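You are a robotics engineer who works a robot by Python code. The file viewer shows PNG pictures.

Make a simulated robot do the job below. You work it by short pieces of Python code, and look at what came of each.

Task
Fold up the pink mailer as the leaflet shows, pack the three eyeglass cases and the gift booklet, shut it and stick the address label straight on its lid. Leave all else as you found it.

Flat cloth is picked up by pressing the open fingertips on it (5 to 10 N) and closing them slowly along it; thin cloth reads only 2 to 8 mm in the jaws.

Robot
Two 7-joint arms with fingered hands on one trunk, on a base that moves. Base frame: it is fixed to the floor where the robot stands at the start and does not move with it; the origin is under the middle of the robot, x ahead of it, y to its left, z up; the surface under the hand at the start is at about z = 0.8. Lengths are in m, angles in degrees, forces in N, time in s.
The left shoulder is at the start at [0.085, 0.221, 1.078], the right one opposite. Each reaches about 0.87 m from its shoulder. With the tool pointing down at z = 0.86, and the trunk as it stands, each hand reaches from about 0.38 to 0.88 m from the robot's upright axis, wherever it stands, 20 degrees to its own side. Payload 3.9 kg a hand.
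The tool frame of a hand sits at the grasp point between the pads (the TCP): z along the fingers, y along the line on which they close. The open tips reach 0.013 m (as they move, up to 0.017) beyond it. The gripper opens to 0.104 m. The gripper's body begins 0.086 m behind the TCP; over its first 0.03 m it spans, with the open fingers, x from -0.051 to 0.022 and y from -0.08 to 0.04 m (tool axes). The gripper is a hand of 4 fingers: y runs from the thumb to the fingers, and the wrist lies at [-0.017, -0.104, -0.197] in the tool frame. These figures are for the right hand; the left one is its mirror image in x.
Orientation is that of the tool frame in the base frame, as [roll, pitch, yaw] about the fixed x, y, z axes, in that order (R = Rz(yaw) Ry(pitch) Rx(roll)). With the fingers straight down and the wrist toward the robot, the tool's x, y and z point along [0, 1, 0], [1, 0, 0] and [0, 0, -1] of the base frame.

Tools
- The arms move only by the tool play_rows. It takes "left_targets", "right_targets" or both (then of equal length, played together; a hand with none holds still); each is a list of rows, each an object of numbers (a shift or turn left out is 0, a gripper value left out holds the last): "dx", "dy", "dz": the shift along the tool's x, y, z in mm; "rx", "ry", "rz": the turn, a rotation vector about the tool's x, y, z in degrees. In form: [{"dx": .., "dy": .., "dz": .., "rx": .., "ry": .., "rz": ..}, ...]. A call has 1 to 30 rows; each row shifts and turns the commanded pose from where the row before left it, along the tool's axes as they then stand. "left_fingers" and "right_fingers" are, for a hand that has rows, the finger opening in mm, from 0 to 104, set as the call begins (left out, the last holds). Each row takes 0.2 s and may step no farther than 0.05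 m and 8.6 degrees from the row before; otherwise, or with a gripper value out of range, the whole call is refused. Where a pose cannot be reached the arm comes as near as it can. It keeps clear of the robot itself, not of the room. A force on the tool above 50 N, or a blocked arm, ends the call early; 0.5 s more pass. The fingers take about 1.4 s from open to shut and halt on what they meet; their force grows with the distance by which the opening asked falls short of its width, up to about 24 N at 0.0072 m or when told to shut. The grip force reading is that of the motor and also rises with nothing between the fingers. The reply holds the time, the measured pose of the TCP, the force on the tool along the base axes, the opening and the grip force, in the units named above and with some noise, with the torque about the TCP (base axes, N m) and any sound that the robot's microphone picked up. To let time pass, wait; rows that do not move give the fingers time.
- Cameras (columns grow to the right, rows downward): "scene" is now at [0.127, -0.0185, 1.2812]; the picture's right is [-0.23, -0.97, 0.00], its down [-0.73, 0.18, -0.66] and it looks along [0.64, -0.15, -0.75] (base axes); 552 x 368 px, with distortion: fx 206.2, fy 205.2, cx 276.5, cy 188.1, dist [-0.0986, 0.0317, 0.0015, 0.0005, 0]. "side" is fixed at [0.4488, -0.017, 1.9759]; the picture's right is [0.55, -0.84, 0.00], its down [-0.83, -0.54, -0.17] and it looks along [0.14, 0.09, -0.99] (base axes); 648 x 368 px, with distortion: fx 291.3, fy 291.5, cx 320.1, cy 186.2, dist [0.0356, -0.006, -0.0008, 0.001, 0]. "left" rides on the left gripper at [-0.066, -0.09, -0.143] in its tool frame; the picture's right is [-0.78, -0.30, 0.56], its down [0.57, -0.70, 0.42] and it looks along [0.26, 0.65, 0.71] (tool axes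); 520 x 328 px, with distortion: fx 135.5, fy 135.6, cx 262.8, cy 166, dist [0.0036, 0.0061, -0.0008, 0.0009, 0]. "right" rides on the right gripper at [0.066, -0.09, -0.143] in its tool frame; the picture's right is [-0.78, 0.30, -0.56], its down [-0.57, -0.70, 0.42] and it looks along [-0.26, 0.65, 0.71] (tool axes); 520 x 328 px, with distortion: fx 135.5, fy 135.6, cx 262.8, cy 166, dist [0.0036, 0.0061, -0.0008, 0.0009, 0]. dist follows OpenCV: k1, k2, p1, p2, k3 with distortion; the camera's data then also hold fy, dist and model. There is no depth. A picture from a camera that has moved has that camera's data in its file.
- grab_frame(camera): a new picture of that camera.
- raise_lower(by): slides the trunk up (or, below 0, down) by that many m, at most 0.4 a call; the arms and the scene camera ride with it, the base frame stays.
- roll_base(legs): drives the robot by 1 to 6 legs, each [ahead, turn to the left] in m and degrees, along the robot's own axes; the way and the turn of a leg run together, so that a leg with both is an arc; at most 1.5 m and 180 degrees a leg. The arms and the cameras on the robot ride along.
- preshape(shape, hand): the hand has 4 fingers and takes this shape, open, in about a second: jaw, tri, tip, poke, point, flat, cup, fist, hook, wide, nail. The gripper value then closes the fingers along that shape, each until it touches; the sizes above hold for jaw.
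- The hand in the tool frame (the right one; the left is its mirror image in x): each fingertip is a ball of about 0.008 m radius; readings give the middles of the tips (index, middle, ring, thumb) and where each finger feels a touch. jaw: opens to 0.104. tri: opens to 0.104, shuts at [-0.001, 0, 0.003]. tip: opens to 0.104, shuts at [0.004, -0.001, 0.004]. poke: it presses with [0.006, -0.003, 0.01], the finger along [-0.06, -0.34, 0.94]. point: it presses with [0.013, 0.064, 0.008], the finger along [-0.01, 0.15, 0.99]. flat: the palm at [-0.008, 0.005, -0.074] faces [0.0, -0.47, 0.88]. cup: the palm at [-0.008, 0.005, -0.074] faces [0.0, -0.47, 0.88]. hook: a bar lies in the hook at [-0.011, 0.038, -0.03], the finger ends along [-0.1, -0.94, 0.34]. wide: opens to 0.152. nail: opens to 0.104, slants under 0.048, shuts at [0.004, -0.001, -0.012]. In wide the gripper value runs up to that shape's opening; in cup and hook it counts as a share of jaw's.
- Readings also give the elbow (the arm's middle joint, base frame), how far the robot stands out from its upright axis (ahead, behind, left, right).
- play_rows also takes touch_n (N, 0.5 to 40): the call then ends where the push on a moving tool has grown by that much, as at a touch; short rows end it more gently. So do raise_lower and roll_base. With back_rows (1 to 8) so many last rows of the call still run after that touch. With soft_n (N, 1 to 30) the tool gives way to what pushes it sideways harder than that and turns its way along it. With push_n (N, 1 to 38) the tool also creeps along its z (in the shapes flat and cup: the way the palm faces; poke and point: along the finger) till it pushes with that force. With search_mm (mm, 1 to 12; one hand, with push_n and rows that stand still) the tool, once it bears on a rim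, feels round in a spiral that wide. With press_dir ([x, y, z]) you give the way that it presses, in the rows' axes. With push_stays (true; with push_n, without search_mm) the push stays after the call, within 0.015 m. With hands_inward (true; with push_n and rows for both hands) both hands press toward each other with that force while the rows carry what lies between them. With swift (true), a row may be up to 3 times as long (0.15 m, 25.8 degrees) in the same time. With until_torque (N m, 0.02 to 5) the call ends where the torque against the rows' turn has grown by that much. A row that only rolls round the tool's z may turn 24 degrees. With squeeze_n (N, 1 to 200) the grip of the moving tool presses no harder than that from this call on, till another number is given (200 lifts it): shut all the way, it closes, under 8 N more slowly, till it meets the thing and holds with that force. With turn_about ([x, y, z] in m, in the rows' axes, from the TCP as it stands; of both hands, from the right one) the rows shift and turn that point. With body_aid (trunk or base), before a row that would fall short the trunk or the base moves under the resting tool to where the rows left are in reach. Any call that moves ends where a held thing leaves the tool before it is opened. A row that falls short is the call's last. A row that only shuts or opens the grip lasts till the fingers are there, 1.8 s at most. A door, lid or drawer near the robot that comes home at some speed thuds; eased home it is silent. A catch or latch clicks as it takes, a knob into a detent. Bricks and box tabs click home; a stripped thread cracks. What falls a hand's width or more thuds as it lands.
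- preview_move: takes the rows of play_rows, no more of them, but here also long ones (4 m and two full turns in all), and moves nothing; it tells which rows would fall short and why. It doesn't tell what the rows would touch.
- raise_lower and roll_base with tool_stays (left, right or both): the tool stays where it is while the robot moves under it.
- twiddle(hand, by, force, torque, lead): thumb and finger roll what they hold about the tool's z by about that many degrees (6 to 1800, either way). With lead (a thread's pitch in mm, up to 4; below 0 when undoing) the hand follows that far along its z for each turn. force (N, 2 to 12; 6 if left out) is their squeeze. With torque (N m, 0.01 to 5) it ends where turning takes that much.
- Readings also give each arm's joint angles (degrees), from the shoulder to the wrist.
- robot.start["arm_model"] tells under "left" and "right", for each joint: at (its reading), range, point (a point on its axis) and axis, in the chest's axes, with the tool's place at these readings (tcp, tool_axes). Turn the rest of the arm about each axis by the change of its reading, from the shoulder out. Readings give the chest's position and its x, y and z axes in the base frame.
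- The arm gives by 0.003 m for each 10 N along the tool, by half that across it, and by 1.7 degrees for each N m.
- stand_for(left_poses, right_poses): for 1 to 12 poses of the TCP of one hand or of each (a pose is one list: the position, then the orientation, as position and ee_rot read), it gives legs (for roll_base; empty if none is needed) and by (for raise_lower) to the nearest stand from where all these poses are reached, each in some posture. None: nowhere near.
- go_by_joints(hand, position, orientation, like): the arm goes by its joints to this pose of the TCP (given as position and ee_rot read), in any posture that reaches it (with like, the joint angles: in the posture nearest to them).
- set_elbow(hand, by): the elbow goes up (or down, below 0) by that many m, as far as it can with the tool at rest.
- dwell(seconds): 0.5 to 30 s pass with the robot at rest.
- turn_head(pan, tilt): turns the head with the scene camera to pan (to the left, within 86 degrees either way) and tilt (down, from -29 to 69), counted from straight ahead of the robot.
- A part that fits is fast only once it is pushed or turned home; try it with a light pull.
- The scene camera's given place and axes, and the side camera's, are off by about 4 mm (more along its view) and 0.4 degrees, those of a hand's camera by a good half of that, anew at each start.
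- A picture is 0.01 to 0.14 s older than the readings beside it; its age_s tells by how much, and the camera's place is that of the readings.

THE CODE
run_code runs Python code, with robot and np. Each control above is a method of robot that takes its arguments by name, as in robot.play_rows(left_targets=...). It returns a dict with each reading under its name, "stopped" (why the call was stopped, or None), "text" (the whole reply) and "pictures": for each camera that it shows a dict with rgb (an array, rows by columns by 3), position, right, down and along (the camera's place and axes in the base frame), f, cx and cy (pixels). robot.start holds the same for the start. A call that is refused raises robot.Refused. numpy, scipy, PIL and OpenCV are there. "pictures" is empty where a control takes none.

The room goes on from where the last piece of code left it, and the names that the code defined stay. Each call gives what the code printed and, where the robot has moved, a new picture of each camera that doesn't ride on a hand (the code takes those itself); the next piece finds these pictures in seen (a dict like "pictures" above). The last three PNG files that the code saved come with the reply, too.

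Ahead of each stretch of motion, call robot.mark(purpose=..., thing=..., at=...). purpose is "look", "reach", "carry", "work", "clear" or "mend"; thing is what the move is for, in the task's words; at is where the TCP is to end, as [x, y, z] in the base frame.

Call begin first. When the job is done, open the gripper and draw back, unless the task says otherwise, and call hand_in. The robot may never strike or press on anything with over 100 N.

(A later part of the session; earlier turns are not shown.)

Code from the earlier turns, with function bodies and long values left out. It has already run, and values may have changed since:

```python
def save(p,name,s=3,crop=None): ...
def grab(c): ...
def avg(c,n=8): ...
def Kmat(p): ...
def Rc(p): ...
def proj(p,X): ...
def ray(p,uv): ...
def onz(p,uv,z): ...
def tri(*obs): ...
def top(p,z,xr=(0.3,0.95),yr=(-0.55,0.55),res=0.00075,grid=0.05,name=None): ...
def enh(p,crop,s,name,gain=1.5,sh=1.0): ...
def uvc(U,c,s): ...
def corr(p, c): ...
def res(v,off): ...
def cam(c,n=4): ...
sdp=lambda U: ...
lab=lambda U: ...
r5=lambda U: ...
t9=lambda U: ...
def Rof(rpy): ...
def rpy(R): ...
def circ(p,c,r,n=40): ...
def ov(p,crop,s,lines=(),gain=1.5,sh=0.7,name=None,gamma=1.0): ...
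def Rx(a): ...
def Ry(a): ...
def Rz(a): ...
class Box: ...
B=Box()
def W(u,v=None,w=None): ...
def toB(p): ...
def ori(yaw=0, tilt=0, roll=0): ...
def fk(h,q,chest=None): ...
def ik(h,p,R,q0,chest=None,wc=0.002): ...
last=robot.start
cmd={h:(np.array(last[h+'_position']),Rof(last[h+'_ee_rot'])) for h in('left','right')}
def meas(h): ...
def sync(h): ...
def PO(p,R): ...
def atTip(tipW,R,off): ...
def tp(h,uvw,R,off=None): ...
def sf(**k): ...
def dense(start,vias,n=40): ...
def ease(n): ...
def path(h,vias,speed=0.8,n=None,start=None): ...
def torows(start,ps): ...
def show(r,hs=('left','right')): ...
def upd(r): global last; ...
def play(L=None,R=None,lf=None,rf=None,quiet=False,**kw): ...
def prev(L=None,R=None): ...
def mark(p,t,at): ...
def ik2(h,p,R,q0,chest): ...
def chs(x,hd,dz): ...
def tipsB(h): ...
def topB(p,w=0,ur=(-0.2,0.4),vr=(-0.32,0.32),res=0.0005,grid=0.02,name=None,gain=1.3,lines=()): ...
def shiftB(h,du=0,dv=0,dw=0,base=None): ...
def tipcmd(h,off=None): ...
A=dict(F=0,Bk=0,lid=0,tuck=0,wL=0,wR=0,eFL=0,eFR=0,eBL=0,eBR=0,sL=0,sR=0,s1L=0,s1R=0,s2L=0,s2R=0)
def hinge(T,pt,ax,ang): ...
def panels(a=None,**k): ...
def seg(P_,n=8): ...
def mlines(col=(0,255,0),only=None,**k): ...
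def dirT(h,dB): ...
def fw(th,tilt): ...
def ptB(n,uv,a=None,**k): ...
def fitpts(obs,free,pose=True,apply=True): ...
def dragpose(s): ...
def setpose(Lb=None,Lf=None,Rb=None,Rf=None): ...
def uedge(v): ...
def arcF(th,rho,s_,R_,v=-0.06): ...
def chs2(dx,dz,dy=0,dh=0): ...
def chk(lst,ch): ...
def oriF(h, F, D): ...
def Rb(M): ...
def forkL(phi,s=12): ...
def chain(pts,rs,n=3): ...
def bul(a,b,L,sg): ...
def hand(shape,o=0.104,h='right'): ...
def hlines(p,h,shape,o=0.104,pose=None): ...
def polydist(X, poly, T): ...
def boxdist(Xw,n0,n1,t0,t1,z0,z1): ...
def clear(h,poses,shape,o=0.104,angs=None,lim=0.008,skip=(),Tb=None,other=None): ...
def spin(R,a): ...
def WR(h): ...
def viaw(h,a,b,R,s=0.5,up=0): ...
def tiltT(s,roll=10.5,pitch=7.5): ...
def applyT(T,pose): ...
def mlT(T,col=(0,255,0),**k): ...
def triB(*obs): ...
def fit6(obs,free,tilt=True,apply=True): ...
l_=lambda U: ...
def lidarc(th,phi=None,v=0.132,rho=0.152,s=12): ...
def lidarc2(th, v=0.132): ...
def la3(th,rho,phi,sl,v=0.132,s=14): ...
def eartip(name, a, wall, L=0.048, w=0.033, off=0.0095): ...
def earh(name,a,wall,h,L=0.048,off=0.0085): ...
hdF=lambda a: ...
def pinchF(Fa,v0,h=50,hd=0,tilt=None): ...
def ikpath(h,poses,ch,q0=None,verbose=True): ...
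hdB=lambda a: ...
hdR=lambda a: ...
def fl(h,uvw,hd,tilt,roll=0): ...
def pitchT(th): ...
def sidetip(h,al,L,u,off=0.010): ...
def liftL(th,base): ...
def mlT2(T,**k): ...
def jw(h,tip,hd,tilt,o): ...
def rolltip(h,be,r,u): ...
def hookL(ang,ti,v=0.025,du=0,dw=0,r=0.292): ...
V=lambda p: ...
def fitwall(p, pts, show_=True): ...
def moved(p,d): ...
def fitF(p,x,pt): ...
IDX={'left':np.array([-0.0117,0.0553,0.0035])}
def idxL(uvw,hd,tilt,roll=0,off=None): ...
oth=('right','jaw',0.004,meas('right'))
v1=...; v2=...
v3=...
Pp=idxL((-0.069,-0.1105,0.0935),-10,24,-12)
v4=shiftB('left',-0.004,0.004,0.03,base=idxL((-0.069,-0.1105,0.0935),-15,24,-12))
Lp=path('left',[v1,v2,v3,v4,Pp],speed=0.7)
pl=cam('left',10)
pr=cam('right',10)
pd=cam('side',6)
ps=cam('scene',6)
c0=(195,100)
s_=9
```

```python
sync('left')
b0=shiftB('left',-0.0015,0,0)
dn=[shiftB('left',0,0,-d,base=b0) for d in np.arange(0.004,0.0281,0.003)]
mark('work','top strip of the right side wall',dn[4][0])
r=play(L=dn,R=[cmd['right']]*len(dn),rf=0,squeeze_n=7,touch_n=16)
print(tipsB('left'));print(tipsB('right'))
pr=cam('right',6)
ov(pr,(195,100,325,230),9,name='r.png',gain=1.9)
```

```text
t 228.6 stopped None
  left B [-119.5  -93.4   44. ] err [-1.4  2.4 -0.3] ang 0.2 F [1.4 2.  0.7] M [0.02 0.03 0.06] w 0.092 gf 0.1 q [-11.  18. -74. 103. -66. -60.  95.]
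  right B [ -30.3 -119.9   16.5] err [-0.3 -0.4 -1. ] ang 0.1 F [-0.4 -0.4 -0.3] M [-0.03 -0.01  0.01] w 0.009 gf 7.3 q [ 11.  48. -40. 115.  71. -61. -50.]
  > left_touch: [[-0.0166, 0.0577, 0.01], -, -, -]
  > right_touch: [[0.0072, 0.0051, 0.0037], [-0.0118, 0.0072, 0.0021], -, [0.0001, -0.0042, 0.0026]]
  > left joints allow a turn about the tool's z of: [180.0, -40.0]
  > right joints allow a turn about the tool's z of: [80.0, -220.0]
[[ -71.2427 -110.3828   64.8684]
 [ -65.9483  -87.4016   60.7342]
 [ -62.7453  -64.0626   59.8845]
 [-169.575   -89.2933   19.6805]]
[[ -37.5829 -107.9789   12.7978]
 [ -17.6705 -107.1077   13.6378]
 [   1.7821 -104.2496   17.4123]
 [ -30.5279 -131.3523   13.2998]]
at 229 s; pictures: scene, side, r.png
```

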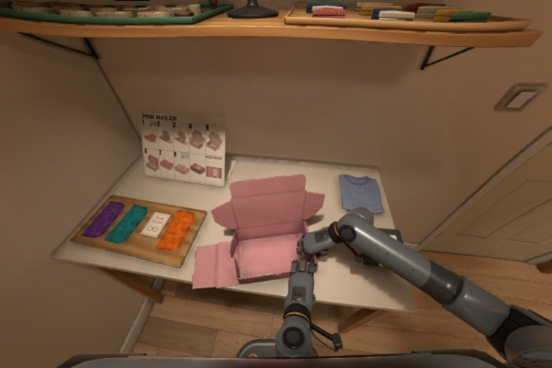

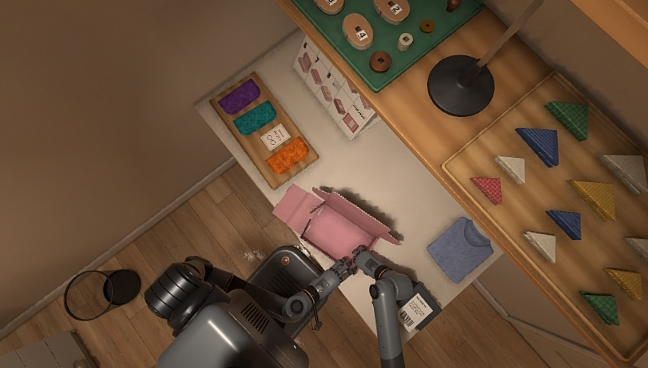

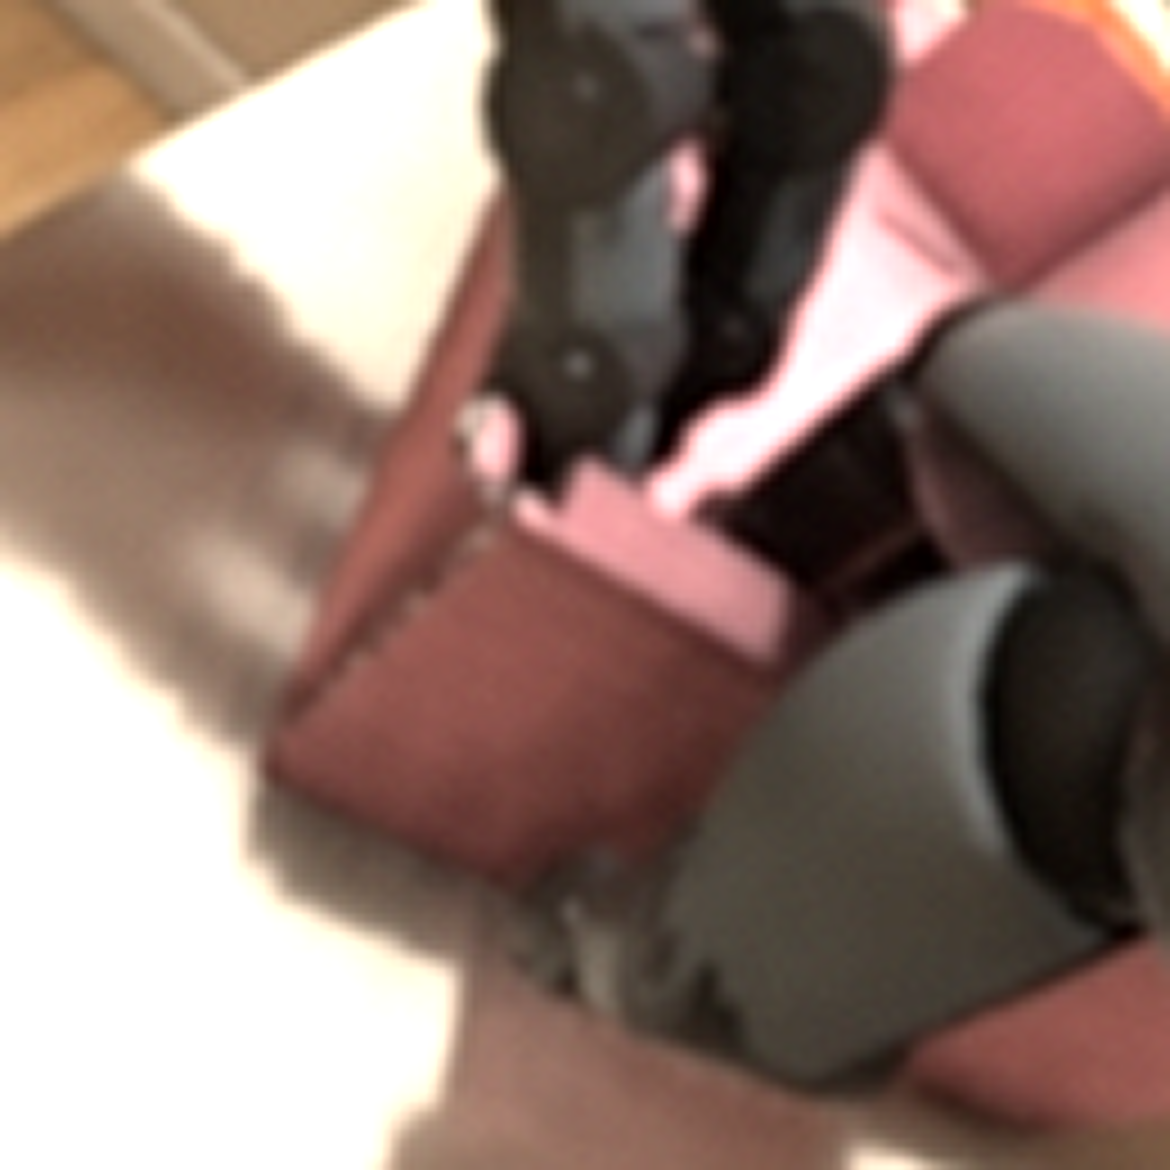

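```python
sync('left')
a1=shiftB('left',0.001,0.002,0.008); a2=shiftB('left',0.002,0.001,0.022); a3=shiftB('left',0.003,-0.007,0.028)
mark('mend','top strip of the right side wall',a3[0])
r=play(L=[a1,a2,a3,a3])
print(tipsB('left'));print(tipsB('right'))
pr=cam('right',8);pl=cam('left',8)
ov(pr,(225,125,305,205),14,name='r.png',gain=1.9)
ov(pl,(240,145,300,210),16,name='l.png',gain=1.6,gamma=0.85)
```

```text
t 229.7 stopped None
  left B [-114.5 -101.2   72.4] err [ 2.  -0.7  0.4] ang 0.2 F [ 0.1 -0.3 -0.7] M [-0.02  0.01  0.02] w 0.0932 gf 0.0 q [-11.  16. -74. 107. -64. -62.  89.]
  right B [ -30.1 -120.    16.4] err [-0.1 -0.5 -1.1] ang 0.1 F [0.6 0.2 1. ] M [-0.02 -0.04 -0.01] w 0.0079 gf 7.6 q [ 11.  48. -40. 115.  71. -61. -50.]
  > right_touch: [[0.0069, 0.0052, 0.0041], [-0.0118, 0.0063, 0.0028], -, [0.0002, -0.0041, 0.0036]]
  > left joints allow a turn about the tool's z of: [170.0, -40.0]
[[ -68.7606 -117.4405   91.2014]
 [ -60.9981  -95.0532   89.2493]
 [ -57.8426  -71.7063   88.4389]
 [-164.5388  -97.1048   47.9868]]
[[ -37.374  -108.0585   12.6978]
 [ -17.4615 -107.1872   13.5378]
 [   1.9911 -104.3291   17.3123]
 [ -29.892  -129.6633   13.5311]]
at 230 s; pictures: scene, side, r.png, l.png
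```

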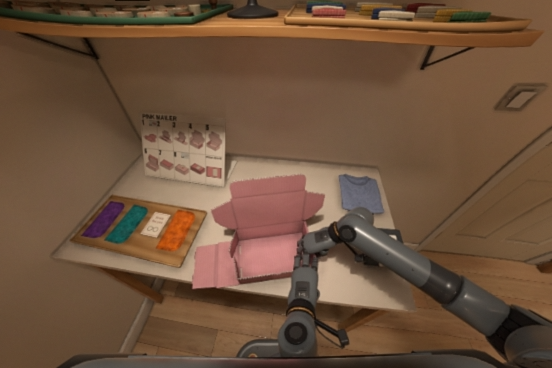

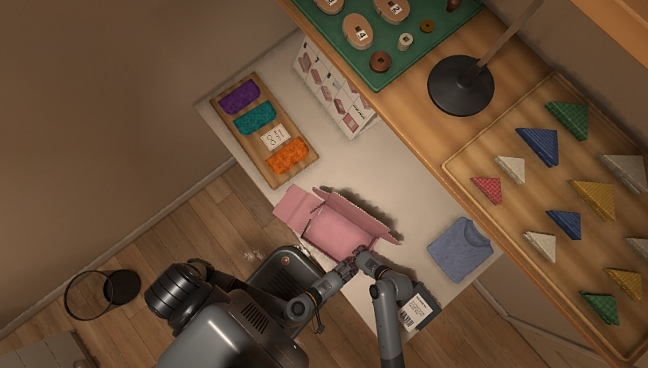

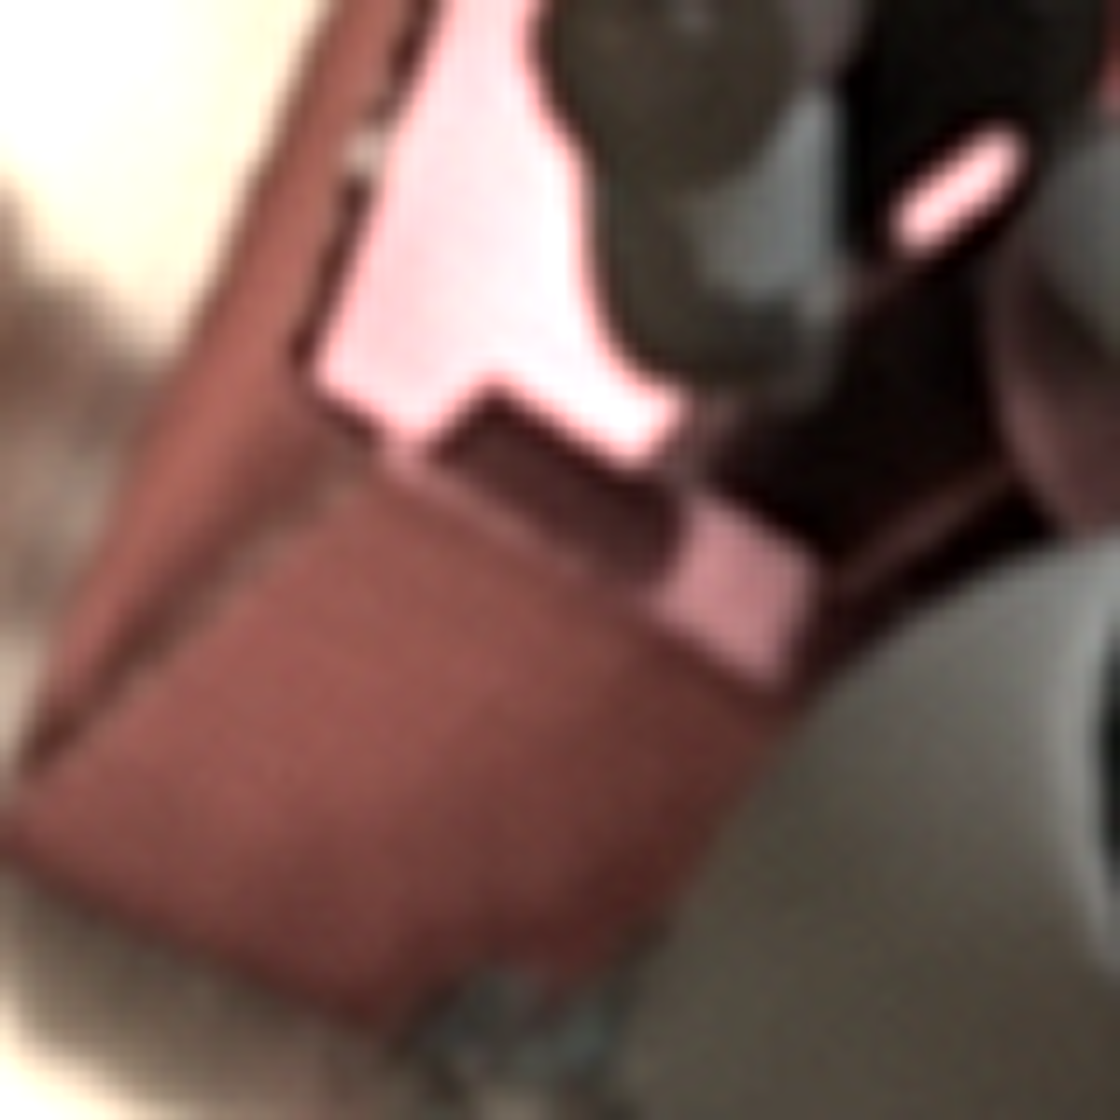

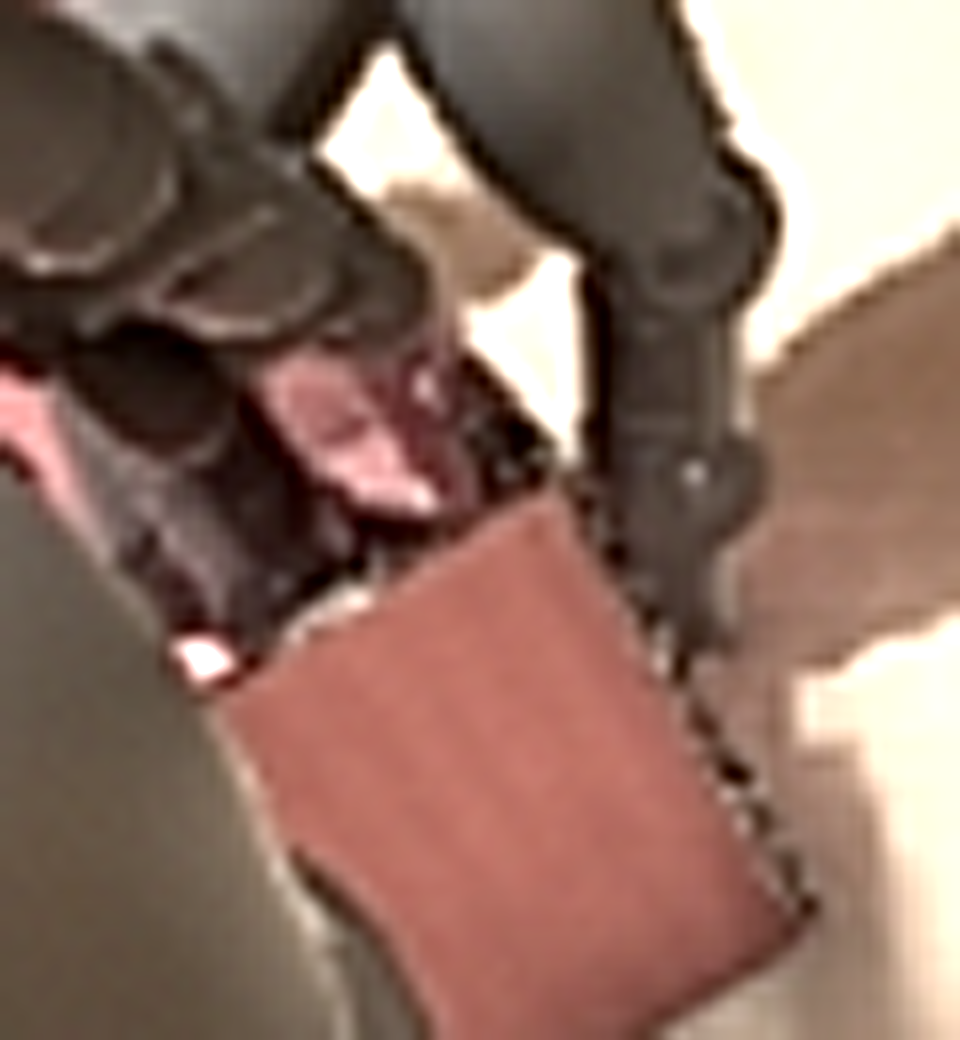

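```python
c0=(225,125);s_=14
for nm,U in dict(inner_front=(495,385),outer_top_front=(385,478),inner_mid=(815,565),outer_mid=(770,690),Ftop=(308,375)).items():
    print(nm,[np.round(toB(onz(pr,uvc(U,c0,s_),B.c[2]+w))*1000,1) for w in (0.0715,0.0735,0.0755,0.0775)])
print('foot',np.round(toB(onz(pr,uvc((5,830),c0,s_),B.c[2]-0.001))*1000,1))
def ball(c,r=0.008,p=None):
    d=c-p['position'];d/=np.linalg.norm(d);a=np.cross(d,[0,0,1]);a/=np.linalg.norm(a);b=np.cross(d,a)
    t=np.linspace(0,2*np.pi,40)[:,None];return c+r*(np.cos(t)*a+np.sin(t)*b)
pL_,RL_=meas('left');ctr=pL_+RL_@IDX['left'];print('nominal tip',toB(ctr)*1000)
ov(pr,(225,125,305,205),14,name='r.png',gain=1.9,lines=[(ball(ctr,0.008,pr),(0,255,0))])
A0=dict(A)
print(triB((pr,uvc((308,375),c0,s_)),(pl,uvc((562,485),(240,145),16))))
print(triB((pr,uvc((5,830),c0,s_)),(pl,uvc((815,912),(240,145),16))))
ov(pl,(240,145,300,210),16,name='l.png',gain=1.6,gamma=0.85,lines=[(ball(ctr,0.008,pl),(0,255,0)),(W(np.array([[-0.074,-0.1245,0.0725],[-0.074,-0.1145,0.0765],[-0.03,-0.112,0.0765]])),(0,255,255))])
```

```text
inner_front [array([ -72.6, -116.6,   71.5]), array([ -73.3, -118.8,   73.5]), array([ -74. , -120.9,   75.5]), array([ -74.7, -123. ,   77.5])]
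outer_top_front [array([ -77.4, -129.5,   71.5]), array([ -78. , -131.4,   73.5]), array([ -78.6, -133.2,   75.5]), array([ -79.2, -135. ,   77.5])]
inner_mid [array([ -43.8, -112.8,   71.5]), array([ -45.2, -115. ,   73.5]), array([ -46.6, -117.2,   75.5]), array([ -47.9, -119.4,   77.5])]
outer_mid [array([ -45.5, -126.1,   71.5]), array([ -46.9, -128. ,   73.5]), array([ -48.2, -129.9,   75.5]), array([ -49.5, -131.8,   77.5])]
Ftop [array([ -84.7, -125.8,   71.5]), array([ -85.1, -127.7,   73.5]), array([ -85.6, -129.6,   75.5]), array([ -86. , -131.5,   77.5])]
foot [ -76.4 -126.    -1. ]
nominal tip [ -64.844  -117.4897   94.2243]
(array([ -84.5, -124.9,   70.4]), [array([-0.1,  0.1]), array([-0.1, -0. ])])
(array([ -76.7, -126.8,    0.6]), [array([ 0., -0.]), array([0., 0.])])
at 230 s; pictures: r.png, l.png
```

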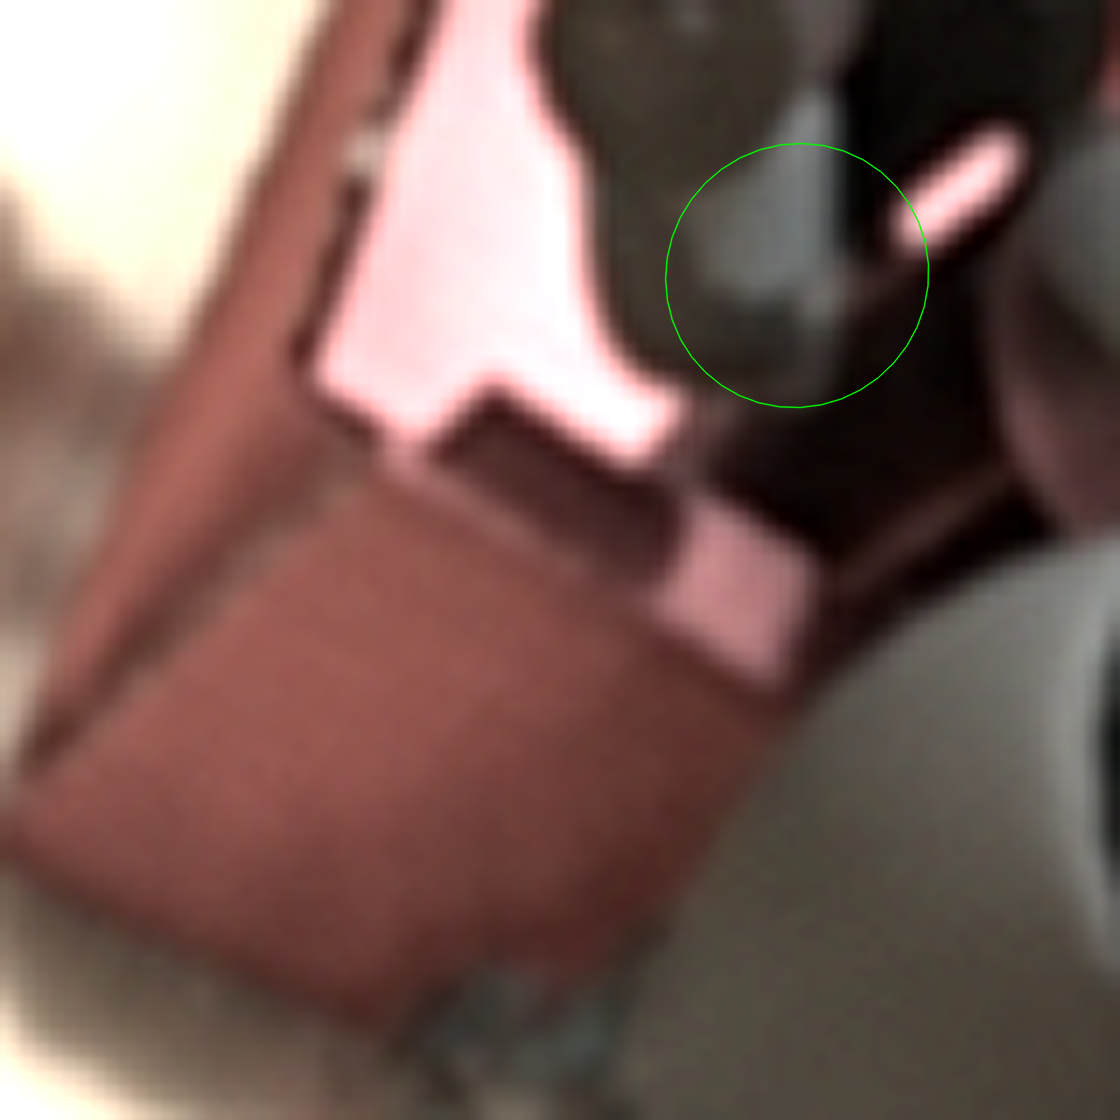

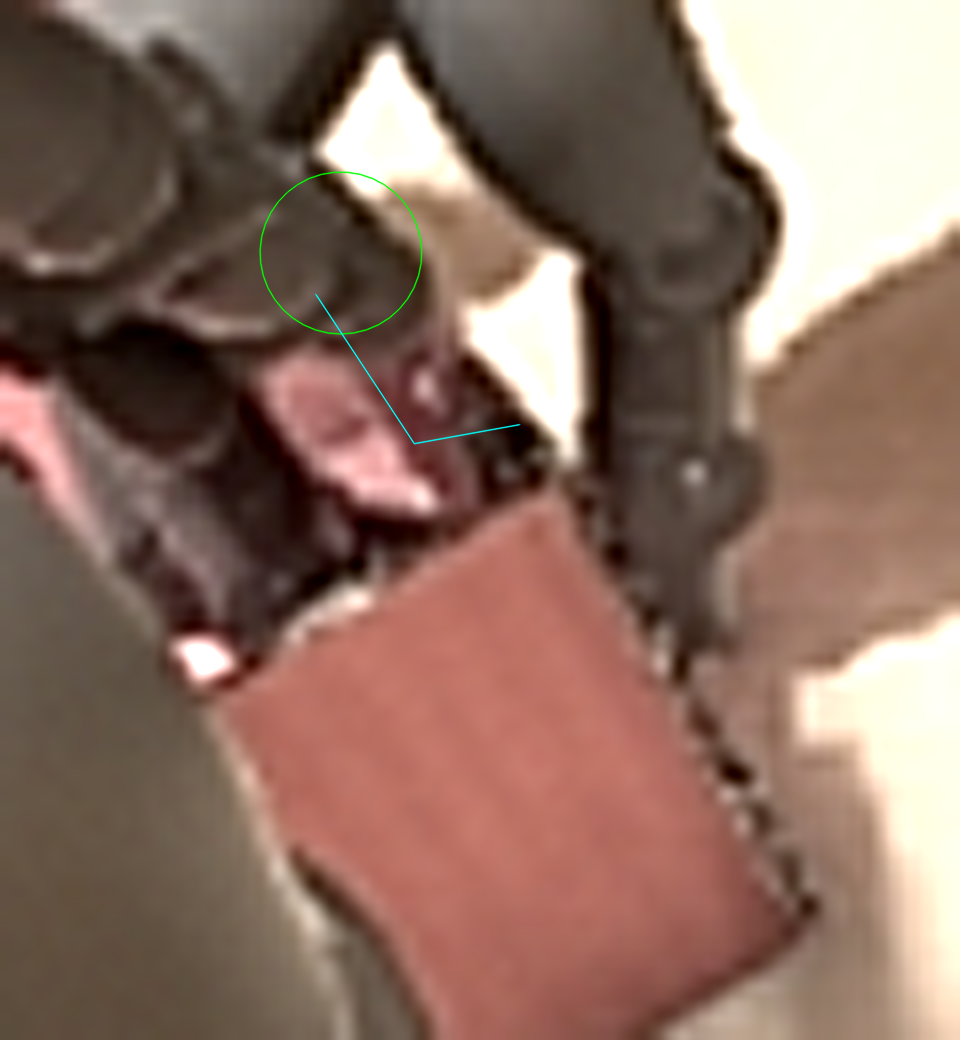

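```python
b0=shiftB('left',0.002,-0.007,-0.002)
dn=[b0]+[shiftB('left',0,0,-d,base=b0) for d in np.arange(0.003,0.0181,0.003)]
mark('work','top strip of the right side wall',dn[4][0])
r=play(L=dn,touch_n=14)
print(tipsB('left'));print(tipsB('right'))
pr=cam('right',6)
ov(pr,(225,125,305,205),12,name='r.png',gain=1.9)
```

```text
t 231.7 stopped None
  left B [-114.3 -110.3   54.4] err [ 0.2 -2.9  2.4] ang 0.6 F [-1.3 -0.6  5. ] M [-0.04 -0.32 -0.15] w 0.0946 gf 0.0 q [-10.  15. -74. 102. -66. -60.  93.]
  right B [ -30.2 -120.    16.2] err [-0.2 -0.5 -1.3] ang 0.1 F [ 1.4  0.  -0.5] M [0.   0.   0.01] w 0.0076 gf 7.0 q [ 11.  48. -40. 115.  71. -61. -50.]
  > left_touch: [[-0.0085, 0.0552, 0.0057], -, -, -]
  > right_touch: [[0.0066, 0.0051, 0.0036], [-0.012, 0.0077, 0.003], -, [0.0, -0.0039, 0.0031]]
  > left joints allow a turn about the tool's z of: [170.0, -40.0]
[[ -63.083  -126.6018   78.3273]
 [ -60.2444 -104.2069   71.4286]
 [ -57.7777  -80.5454   70.4253]
 [-164.2457 -106.5619   29.7651]]
[[ -37.467  -108.0689   12.4837]
 [ -17.5561 -107.1975   13.3582]
 [   1.89   -104.339    17.1662]
 [ -29.9865 -129.6736   13.3327]]
at 232 s; pictures: scene, side, r.png
```

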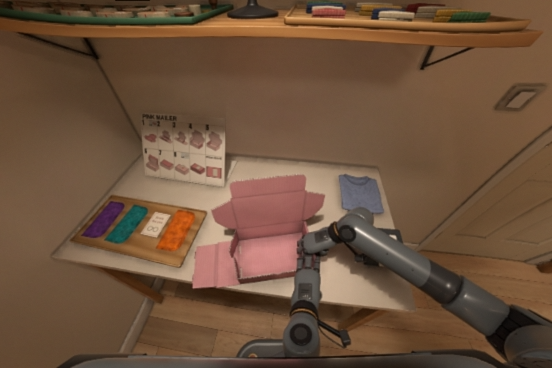

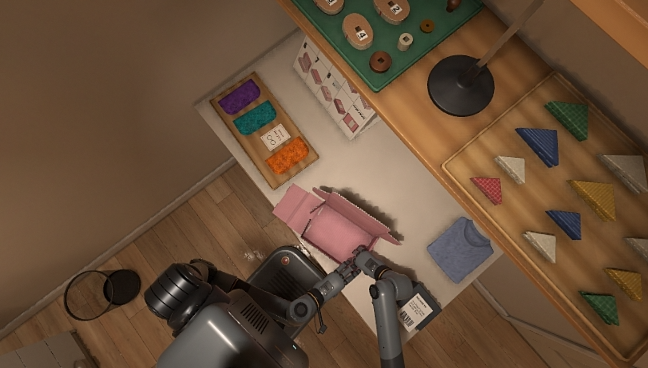

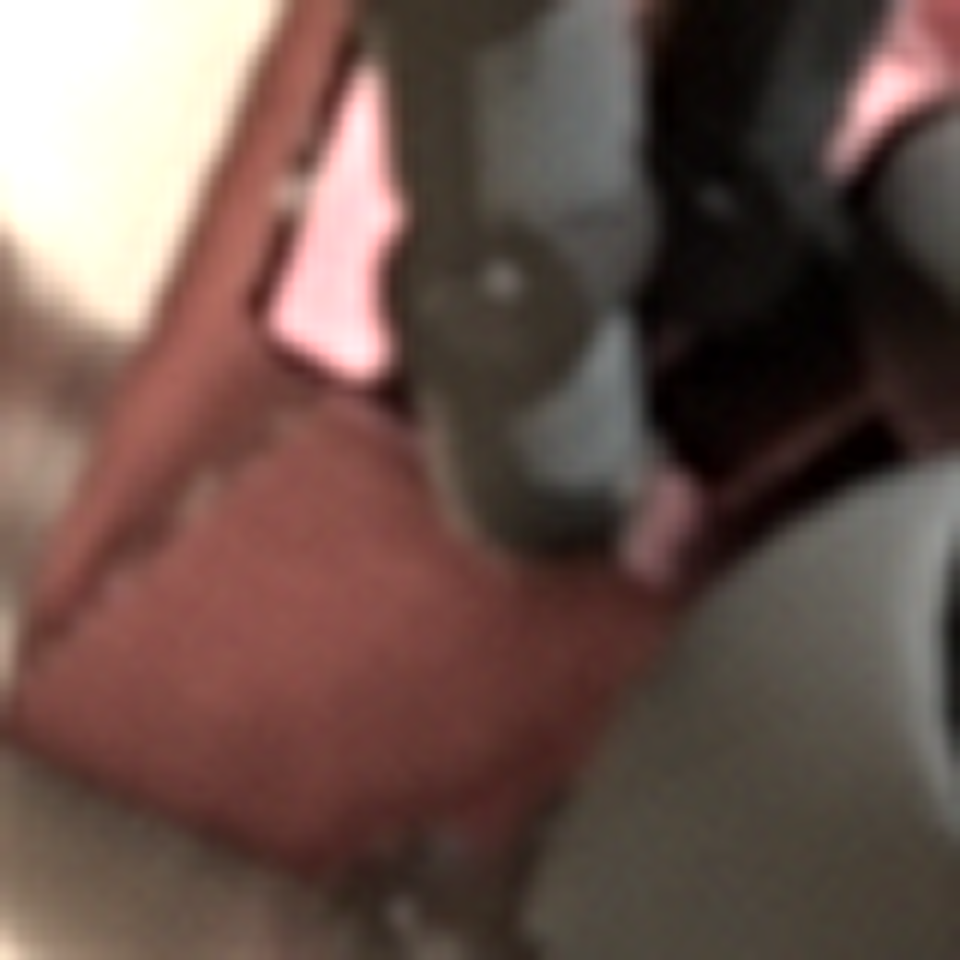

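```python
def touchB(h):
    p,R=meas(h);out=[]
    l=[x for x in last['text'].split('\n') if x.startswith(h+'_touch')]
    if not l: return None
    for t in last[h+'_touch']:
        out.append(None if (t is None or isinstance(t,str) or len(t)!=3) else np.round(toB(p+R@np.array(t,float))*1000,1))
    return out
print(touchB('left'),touchB('right'))
b0=cmd['left']
dn=[shiftB('left',-0.001*k,0.001*k,-0.003*k,base=b0) for k in (1,2,3)]
r=play(L=dn+[dn[-1]]*2,touch_n=12)
print(tipsB('left')[0],touchB('left'));print(touchB('right'))
pr=cam('right',6)
ov(pr,(225,125,305,205),12,name='r.png',gain=1.9)
```

```text
[array([ -63.4, -123.8,   73.9]), None, None, None] [array([ -36.4, -114.4,   12.7]), array([ -17.7, -113.1,   13.4]), None, array([ -30.5, -123.8,   13. ])]
t 233.2 stopped None
  left B [-115.7 -110.9   52. ] err [ 1.8 -6.4  9. ] ang 1.4 F [ 1.4 -5.6 13.2] M [-0.02 -0.6  -0.31] w 0.0948 gf 0.1 q [-10.  15. -74. 101. -68. -59.  95.]
  right B [ -32.1 -120.6   16.9] err [-2.1 -1.1 -0.6] ang 0.1 F [ 0.5  2.1 -0.1] M [ 0.04 -0.03  0.03] w 0.0074 gf 6.5 q [ 11.  48. -40. 115.  71. -61. -50.]
  > left_mean force: [-0.16, -5.63, 10.88]
  > left_touch: [[-0.0079, 0.0568, 0.0037], -, -, -]
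  > right_mean force: [1.35, 1.36, 0.04]
  > right_touch: [[0.0071, 0.0049, 0.0043], [-0.0112, 0.0072, 0.0027], -, [0.0007, -0.0028, 0.0029]]
  > left joints allow a turn about the tool's z of: [170.0, -40.0]
[ -64.154  -127.6626   77.2044] [array([ -64.5, -123.7,   74.7]), None, None, None]
[array([ -38.8, -115.1,   12.7]), array([ -20.4, -114.1,   14.3]), None, array([ -32.9, -123.3,   14. ])]
at 233 s; pictures: scene, side, r.png
```

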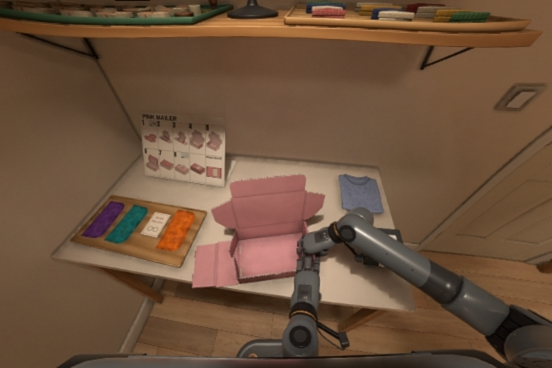

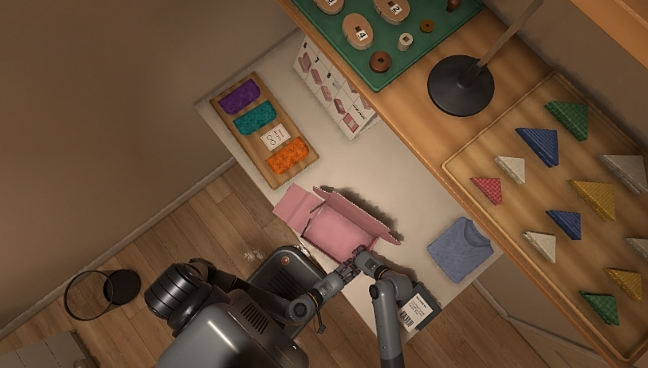

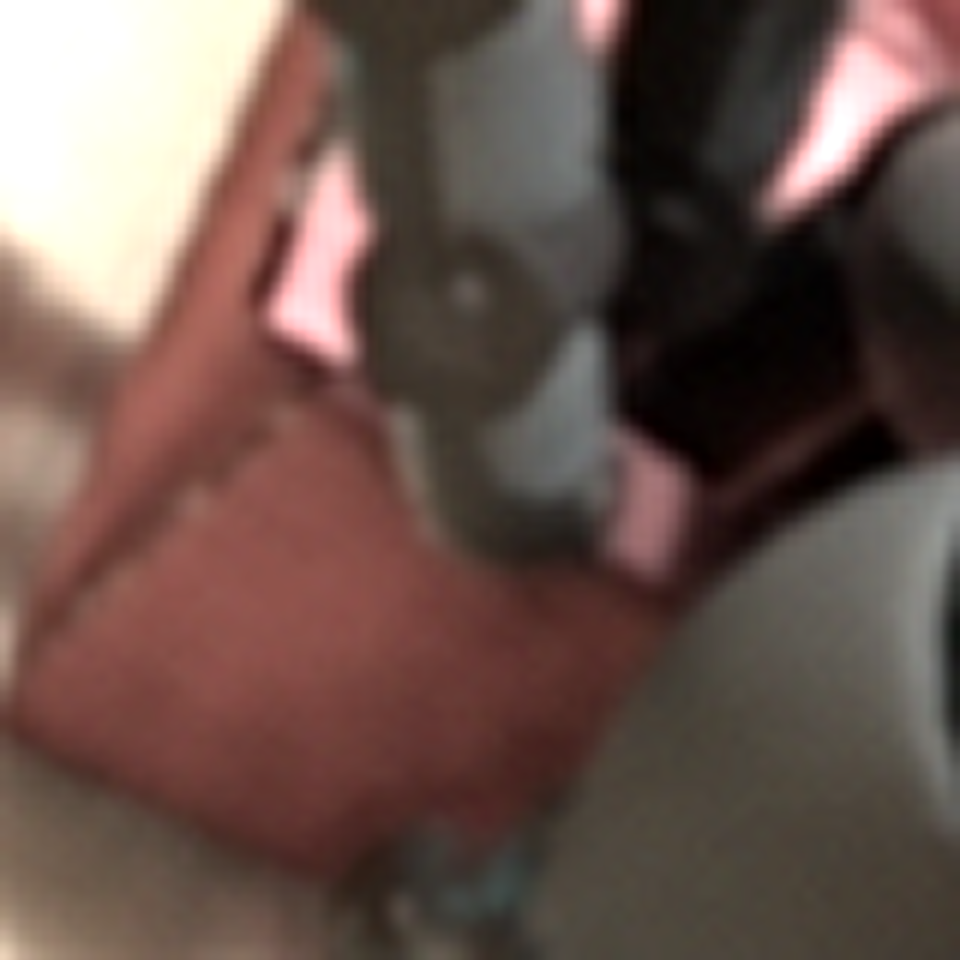

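```python
b0=cmd['left']
dn=[shiftB('left',-0.0005*k,0.0012*k,-0.0025*k,base=b0) for k in (1,2,3,4)]
r=play(L=dn+[dn[-1]]*3,R=[cmd['right']]*7,rf=0,squeeze_n=3,touch_n=16)
print(tipsB('left')[0],touchB('left'));print(touchB('right'))
pr=cam('right',6)
ov(pr,(225,125,305,205),12,name='r.png',gain=1.9)
```

```text
t 235.1 stopped None
  left B [-119.6 -102.3   34.9] err [-0.1 -2.7  1.9] ang 0.6 F [ 0.2 -2.6  3.6] M [ 0.4  -0.17 -0.32] w 0.094 gf 0.0 q [-10.  16. -74. 100. -68. -59.  96.]
  right B [ -30.6 -119.5   19.4] err [-0.6 -0.   1.9] ang 0.2 F [-0.3  2.7  1.1] M [ 0.02  0.01 -0.06] w 0.0089 gf 2.6 q [ 11.  48. -40. 115.  71. -61. -50.]
  > left_mean force: [-0.75, -2.82, 3.56]
  > left_touch: [[-0.0064, 0.0514, -0.0134], [0.0051, 0.0547, 0.0053], [0.0349, 0.055, -0.0244], -]
  > right_mean force: [0.55, 2.25, 0.22]
  > right_touch: [[0.0092, 0.0086, 0.0049], -, -, [-0.0022, -0.0033, 0.0032]]
  > left joints allow a turn about the tool's z of: [180.0, -40.0]
  > right joints allow a turn about the tool's z of: [80.0, -220.0]
[ -69.2354 -118.9961   56.2271] [array([ -79.1, -109.4,   69.2]), array([ -67. , -103.4,   51.5]), array([-72.6, -67.1,  72.1]), None]
[array([ -39.1, -110.2,   14.6]), None, None, array([ -28.6, -122.9,   16.2])]
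at 235 s; pictures: scene, side, r.png
```

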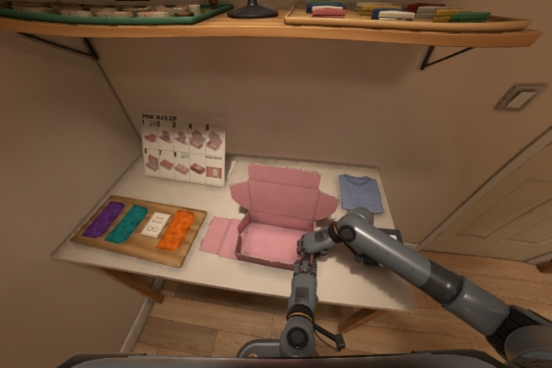

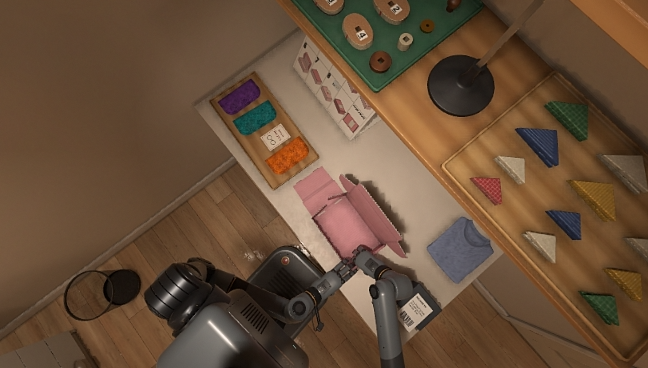

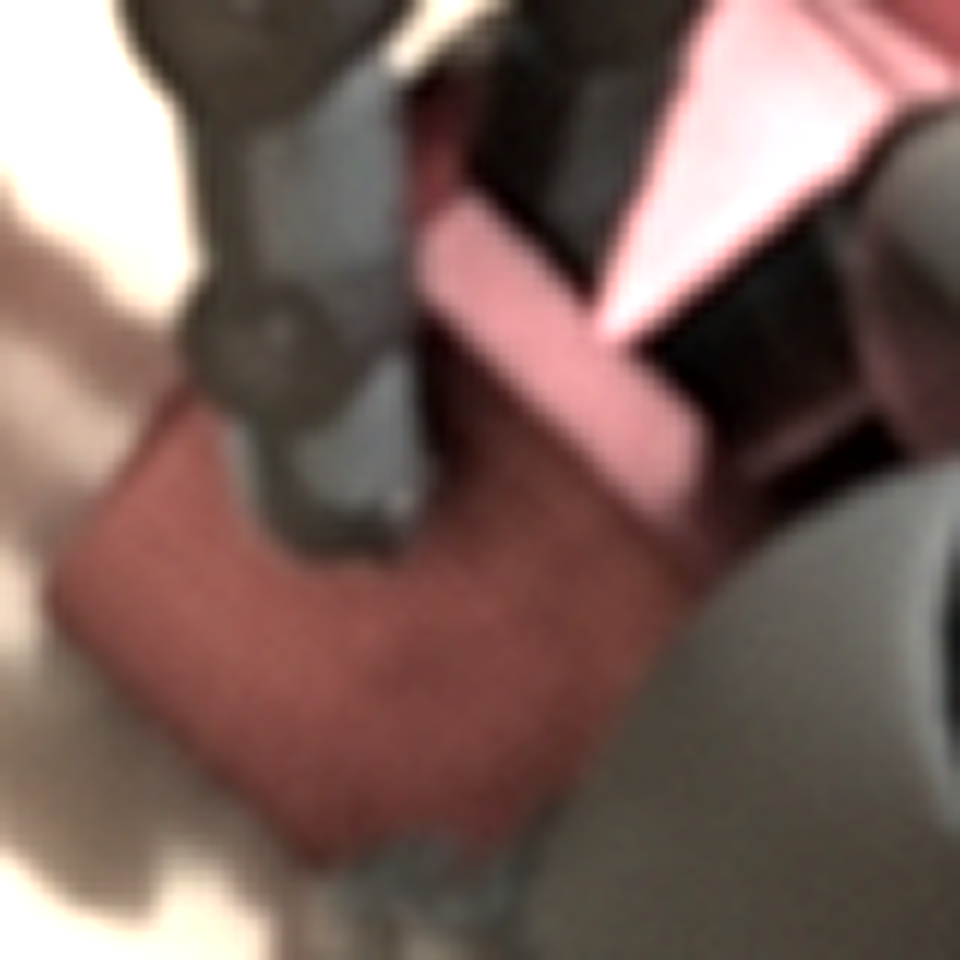

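```python
pl=cam('left',6);pr=cam('right',6);pd=cam('side',6);ps=cam('scene',6)
print(last['text'].count('sound'))
topB(pd,0,(-0.14,0.26),(-0.2,0.36),0.0005,gain=1.4,name='d.png')
ov(ps,(150,150,360,295),6,name='s.png',gain=1.4)
ov(pl,(170,100,350,250),7,name='l.png',gain=1.5,gamma=0.85)
```

```text
0
at 235 s; pictures: d.png, s.png, l.png
```

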